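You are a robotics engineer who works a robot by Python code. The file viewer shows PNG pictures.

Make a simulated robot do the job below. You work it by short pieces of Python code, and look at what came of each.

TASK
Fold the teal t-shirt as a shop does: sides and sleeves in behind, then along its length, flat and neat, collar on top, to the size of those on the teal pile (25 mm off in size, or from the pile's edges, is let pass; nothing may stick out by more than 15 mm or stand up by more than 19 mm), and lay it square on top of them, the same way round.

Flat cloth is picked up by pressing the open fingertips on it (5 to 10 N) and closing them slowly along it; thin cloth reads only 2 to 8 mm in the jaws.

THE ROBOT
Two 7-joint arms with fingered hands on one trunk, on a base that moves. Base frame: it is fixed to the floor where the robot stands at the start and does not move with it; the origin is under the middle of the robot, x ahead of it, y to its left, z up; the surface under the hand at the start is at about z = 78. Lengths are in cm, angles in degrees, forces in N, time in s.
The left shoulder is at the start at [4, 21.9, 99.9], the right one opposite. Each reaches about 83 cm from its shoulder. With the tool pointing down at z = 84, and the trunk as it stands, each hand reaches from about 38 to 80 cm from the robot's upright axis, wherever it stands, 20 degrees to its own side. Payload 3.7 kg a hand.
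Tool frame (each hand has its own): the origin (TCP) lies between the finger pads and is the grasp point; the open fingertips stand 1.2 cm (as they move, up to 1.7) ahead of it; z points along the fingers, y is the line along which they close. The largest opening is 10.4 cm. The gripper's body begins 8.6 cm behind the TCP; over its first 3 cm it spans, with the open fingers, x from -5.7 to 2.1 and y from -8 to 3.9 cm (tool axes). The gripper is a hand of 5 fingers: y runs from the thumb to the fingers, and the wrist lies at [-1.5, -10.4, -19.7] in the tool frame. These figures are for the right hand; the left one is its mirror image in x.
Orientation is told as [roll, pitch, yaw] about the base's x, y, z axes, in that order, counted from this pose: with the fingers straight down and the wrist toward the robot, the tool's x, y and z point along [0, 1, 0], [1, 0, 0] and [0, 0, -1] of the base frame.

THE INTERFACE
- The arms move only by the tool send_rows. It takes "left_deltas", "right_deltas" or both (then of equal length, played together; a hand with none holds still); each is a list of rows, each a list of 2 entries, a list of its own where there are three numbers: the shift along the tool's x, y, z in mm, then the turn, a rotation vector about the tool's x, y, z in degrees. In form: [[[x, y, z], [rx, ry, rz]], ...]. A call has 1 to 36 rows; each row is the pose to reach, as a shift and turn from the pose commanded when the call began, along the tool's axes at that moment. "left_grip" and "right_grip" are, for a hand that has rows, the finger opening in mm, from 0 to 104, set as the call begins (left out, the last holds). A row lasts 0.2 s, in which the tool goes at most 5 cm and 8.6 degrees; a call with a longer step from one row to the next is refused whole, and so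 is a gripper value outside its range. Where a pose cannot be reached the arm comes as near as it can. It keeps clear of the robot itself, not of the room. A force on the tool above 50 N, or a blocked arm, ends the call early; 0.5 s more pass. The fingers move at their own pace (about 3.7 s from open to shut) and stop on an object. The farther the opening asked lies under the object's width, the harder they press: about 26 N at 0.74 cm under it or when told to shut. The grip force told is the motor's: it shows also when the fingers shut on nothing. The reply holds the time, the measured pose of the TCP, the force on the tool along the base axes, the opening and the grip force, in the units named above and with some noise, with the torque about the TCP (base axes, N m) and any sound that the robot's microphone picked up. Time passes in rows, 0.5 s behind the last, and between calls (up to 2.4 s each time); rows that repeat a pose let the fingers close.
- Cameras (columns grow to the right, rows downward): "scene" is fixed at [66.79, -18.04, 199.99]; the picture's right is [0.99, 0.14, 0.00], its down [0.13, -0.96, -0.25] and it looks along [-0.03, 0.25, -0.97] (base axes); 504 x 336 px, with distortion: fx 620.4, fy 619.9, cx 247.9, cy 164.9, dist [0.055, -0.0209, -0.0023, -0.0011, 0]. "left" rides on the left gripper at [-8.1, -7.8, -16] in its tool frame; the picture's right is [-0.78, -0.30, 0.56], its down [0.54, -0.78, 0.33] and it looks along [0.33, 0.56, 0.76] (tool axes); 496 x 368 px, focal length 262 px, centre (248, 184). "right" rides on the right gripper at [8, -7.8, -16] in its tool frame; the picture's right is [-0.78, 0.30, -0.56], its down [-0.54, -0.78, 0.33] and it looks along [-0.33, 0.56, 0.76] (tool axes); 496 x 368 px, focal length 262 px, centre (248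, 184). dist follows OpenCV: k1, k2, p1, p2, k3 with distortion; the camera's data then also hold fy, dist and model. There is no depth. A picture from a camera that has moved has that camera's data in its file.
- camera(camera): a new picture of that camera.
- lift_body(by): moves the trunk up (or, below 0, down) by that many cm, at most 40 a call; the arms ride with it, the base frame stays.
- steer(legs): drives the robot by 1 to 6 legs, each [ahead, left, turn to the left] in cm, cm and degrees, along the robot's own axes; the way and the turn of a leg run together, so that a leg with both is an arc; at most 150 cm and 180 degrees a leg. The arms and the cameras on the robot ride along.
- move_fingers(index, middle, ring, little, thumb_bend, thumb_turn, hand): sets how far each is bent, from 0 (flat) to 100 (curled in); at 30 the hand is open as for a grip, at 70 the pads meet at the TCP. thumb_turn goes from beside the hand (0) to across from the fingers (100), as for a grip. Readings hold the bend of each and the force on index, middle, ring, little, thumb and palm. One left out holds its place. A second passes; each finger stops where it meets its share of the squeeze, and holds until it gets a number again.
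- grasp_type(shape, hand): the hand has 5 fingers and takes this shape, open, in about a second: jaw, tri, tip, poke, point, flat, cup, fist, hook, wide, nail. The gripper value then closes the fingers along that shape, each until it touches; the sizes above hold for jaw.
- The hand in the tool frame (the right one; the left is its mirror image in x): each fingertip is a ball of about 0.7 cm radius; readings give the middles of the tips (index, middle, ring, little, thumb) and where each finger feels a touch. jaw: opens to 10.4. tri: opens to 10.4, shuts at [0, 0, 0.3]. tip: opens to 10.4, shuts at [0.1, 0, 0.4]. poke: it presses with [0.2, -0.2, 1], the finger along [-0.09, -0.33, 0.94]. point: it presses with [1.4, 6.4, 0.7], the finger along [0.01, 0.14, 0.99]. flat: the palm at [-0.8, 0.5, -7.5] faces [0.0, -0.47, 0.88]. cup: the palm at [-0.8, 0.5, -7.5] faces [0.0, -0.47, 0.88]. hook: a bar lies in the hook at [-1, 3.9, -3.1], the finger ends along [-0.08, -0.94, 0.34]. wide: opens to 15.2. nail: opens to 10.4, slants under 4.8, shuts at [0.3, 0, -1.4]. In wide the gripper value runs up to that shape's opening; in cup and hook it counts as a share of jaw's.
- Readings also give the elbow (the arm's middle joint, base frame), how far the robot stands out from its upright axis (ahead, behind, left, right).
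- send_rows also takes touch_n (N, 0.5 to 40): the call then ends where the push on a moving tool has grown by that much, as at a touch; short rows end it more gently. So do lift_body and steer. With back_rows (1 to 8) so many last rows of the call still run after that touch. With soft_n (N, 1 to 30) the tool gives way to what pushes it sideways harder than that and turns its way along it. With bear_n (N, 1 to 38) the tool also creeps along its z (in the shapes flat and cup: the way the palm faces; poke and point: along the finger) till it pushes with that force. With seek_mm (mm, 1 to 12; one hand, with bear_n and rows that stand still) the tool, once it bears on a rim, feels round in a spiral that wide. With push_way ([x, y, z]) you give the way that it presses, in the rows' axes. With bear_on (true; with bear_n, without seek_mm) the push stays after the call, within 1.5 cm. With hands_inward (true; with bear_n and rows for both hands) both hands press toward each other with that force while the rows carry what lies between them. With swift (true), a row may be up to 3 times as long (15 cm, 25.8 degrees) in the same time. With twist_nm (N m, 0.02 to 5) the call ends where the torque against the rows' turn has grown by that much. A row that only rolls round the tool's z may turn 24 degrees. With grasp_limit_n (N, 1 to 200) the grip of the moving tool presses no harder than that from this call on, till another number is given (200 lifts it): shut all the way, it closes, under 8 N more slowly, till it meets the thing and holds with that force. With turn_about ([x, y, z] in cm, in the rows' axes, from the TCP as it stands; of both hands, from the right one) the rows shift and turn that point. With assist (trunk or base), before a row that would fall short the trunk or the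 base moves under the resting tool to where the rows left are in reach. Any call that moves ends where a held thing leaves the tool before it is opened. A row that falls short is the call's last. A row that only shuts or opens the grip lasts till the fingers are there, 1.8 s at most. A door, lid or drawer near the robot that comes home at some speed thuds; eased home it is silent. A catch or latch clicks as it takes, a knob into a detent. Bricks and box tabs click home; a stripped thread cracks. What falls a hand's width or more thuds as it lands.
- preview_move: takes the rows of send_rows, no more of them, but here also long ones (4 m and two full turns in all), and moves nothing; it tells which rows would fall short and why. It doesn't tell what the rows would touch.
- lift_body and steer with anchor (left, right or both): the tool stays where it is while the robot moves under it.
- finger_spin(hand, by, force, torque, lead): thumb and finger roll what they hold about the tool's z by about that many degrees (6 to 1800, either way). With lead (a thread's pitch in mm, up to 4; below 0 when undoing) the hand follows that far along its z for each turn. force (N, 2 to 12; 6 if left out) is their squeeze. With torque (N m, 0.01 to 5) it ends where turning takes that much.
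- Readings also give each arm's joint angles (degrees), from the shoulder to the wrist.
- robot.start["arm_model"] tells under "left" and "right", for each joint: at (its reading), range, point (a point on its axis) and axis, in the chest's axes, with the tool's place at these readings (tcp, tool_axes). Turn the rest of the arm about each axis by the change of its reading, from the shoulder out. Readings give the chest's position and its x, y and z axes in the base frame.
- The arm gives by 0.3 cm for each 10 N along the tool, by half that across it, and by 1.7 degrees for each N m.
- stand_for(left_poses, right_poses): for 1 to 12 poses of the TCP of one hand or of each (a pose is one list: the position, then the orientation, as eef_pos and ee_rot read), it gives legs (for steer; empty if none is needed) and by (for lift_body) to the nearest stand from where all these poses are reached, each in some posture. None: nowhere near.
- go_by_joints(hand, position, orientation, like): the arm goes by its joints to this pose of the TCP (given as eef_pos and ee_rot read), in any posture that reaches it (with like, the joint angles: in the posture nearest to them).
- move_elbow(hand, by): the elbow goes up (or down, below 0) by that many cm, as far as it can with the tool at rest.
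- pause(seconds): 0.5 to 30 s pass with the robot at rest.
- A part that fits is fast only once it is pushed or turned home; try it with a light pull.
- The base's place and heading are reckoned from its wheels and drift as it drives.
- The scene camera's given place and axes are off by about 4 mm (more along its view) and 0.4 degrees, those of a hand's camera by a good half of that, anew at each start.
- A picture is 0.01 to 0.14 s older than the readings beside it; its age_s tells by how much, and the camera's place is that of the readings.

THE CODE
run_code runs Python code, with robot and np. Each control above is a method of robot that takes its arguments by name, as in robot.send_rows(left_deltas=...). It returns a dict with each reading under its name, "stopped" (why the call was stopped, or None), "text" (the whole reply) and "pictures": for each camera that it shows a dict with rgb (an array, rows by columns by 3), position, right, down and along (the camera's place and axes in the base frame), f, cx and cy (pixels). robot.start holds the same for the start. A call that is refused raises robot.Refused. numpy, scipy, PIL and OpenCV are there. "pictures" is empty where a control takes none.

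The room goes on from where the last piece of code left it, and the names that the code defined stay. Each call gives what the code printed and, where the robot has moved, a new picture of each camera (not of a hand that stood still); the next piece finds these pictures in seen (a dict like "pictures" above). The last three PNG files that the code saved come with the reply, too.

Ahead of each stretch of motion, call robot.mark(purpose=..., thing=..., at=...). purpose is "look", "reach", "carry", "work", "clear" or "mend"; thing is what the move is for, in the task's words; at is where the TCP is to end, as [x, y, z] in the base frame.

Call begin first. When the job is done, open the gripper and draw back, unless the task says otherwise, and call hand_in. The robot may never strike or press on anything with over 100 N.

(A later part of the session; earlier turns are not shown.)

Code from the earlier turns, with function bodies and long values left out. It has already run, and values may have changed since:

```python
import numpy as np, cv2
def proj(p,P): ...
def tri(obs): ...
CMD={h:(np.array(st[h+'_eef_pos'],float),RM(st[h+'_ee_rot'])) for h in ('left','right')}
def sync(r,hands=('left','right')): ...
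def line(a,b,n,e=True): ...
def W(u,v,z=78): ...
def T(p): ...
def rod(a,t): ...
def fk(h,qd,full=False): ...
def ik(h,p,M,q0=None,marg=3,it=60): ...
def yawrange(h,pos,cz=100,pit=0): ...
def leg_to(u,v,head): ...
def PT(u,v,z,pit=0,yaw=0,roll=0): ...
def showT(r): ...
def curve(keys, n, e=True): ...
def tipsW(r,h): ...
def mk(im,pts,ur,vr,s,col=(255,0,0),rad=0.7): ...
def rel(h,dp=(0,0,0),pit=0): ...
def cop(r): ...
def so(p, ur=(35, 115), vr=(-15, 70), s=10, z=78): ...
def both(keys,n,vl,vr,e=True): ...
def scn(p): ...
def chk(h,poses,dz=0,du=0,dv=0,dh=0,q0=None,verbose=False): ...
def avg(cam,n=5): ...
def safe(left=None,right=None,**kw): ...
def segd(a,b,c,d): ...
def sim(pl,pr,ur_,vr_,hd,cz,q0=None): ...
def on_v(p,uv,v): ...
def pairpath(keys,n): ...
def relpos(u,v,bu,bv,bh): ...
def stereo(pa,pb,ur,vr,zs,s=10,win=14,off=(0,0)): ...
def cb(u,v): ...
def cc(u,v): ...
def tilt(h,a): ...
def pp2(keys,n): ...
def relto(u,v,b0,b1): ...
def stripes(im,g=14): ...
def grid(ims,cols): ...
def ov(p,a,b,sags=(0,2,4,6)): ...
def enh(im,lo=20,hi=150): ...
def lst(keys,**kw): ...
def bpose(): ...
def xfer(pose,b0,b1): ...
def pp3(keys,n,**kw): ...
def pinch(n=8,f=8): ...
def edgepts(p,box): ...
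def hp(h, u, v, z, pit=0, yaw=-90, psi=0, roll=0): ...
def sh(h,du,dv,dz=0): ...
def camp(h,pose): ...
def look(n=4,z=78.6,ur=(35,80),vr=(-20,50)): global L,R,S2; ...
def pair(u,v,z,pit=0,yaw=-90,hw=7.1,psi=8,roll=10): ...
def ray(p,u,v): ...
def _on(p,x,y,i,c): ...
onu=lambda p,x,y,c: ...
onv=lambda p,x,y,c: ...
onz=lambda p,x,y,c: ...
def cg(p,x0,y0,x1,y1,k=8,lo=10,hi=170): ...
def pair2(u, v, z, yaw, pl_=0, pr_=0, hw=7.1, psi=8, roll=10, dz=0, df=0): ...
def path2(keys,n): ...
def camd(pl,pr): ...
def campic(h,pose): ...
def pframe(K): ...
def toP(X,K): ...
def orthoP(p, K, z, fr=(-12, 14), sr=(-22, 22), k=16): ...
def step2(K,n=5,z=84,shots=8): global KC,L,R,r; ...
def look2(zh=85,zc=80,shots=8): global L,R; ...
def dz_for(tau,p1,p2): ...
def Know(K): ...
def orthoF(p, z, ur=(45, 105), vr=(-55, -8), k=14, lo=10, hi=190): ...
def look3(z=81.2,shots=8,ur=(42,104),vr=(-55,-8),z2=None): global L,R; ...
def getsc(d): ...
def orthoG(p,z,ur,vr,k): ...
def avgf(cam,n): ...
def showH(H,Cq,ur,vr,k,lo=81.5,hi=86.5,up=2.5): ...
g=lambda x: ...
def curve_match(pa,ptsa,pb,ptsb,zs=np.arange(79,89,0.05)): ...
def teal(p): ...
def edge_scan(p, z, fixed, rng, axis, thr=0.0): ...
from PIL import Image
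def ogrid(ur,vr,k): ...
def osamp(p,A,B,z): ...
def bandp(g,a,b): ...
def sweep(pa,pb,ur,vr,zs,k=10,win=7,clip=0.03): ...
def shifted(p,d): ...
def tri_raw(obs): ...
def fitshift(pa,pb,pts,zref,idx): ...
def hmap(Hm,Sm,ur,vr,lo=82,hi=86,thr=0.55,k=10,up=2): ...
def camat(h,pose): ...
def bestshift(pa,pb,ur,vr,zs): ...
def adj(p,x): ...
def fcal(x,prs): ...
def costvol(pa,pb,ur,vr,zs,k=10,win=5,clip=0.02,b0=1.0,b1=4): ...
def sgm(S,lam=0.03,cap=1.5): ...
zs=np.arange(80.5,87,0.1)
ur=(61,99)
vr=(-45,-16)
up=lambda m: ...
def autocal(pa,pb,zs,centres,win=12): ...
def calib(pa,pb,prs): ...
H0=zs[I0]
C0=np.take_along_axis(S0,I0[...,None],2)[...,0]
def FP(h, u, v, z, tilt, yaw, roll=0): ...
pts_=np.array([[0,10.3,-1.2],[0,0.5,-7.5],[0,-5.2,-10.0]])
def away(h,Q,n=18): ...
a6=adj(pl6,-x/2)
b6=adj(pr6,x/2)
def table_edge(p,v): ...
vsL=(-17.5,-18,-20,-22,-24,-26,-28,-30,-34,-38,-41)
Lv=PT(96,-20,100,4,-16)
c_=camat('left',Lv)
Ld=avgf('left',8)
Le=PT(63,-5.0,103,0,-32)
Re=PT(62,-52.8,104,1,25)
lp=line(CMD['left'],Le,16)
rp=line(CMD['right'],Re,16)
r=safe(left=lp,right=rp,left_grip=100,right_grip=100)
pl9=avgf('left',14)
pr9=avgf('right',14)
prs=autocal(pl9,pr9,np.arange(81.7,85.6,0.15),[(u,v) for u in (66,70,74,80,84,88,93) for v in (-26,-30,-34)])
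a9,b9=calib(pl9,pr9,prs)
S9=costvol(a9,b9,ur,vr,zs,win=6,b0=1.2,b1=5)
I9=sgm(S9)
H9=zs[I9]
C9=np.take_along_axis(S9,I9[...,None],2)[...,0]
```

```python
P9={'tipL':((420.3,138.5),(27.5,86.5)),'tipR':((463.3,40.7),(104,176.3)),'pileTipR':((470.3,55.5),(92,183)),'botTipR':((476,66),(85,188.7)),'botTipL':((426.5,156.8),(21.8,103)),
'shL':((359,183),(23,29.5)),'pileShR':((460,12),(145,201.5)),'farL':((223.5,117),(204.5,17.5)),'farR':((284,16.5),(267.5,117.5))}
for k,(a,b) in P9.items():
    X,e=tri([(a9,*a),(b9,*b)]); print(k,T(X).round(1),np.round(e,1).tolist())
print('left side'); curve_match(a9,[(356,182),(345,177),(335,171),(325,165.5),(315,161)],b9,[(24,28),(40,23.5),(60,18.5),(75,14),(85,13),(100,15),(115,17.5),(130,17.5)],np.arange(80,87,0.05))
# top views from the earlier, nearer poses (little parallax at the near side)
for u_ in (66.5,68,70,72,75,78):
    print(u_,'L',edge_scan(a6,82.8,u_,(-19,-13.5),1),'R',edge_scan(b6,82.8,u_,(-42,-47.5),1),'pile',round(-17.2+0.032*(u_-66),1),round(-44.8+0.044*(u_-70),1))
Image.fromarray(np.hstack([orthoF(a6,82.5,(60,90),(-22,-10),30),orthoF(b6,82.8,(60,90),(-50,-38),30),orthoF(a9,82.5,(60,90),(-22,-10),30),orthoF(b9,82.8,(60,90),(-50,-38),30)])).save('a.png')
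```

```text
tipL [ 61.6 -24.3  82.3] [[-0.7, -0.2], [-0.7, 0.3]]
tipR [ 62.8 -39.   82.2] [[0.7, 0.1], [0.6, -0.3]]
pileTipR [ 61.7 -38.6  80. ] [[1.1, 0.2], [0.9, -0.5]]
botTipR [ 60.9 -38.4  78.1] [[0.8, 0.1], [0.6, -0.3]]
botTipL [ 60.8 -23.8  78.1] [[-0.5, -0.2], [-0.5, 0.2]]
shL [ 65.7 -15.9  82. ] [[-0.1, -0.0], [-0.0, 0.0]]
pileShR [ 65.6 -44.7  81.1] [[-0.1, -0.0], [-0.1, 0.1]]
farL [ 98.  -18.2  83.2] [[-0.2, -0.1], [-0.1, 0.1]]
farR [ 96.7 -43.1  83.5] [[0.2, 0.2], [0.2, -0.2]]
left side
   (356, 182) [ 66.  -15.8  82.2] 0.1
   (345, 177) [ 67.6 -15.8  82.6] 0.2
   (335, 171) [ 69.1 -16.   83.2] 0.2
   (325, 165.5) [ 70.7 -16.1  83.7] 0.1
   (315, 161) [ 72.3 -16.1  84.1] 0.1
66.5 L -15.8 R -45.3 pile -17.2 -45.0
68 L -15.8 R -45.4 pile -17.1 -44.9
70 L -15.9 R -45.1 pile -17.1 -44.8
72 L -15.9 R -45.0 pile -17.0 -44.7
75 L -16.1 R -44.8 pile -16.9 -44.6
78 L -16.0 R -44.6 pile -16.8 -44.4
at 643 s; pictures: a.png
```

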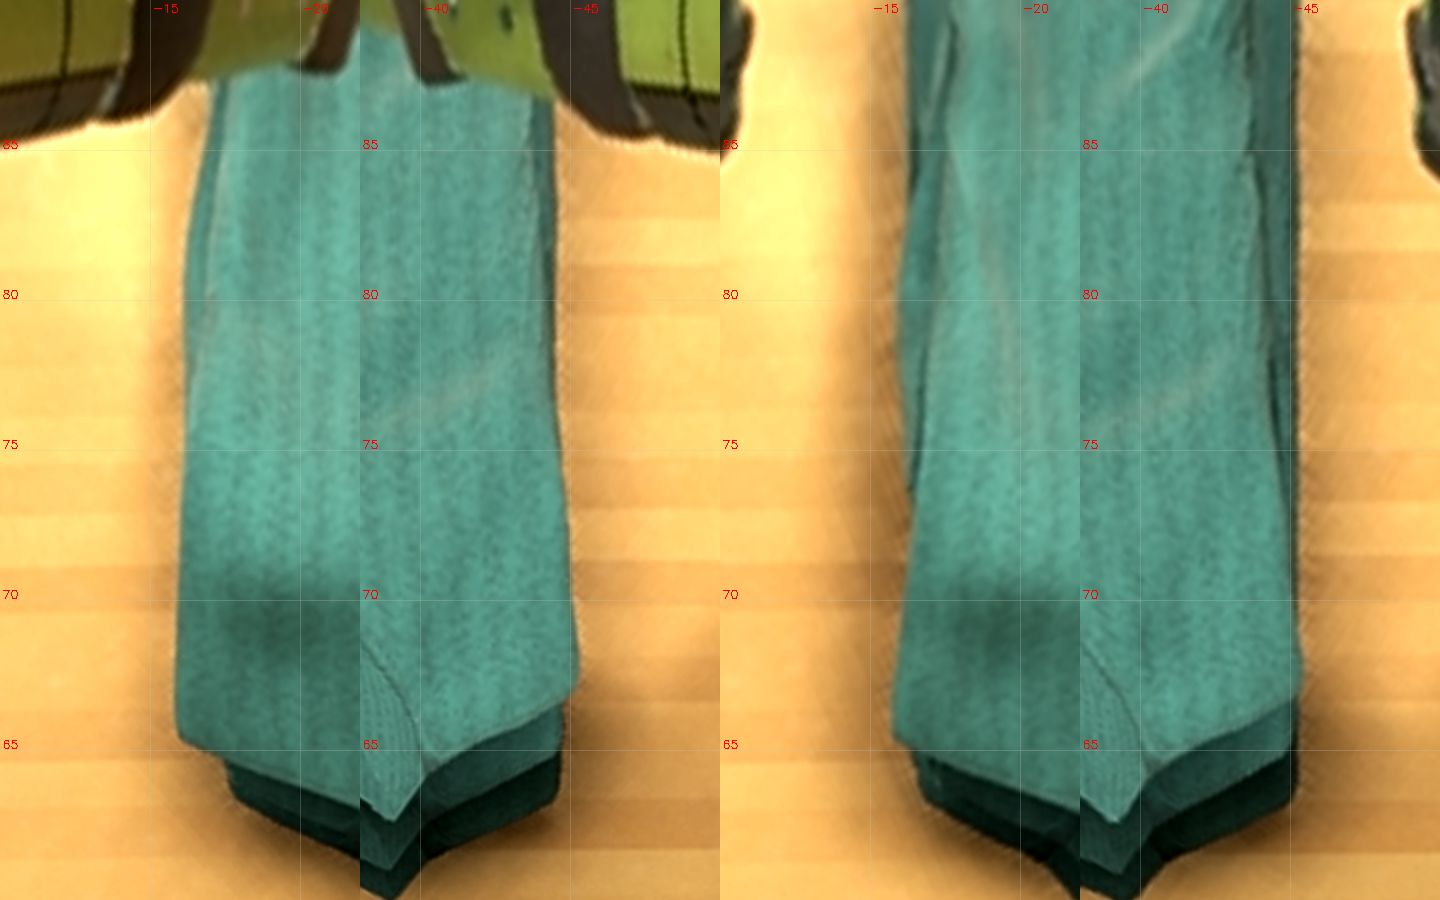

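Request:
hand_in()

```text
Handed in.
```

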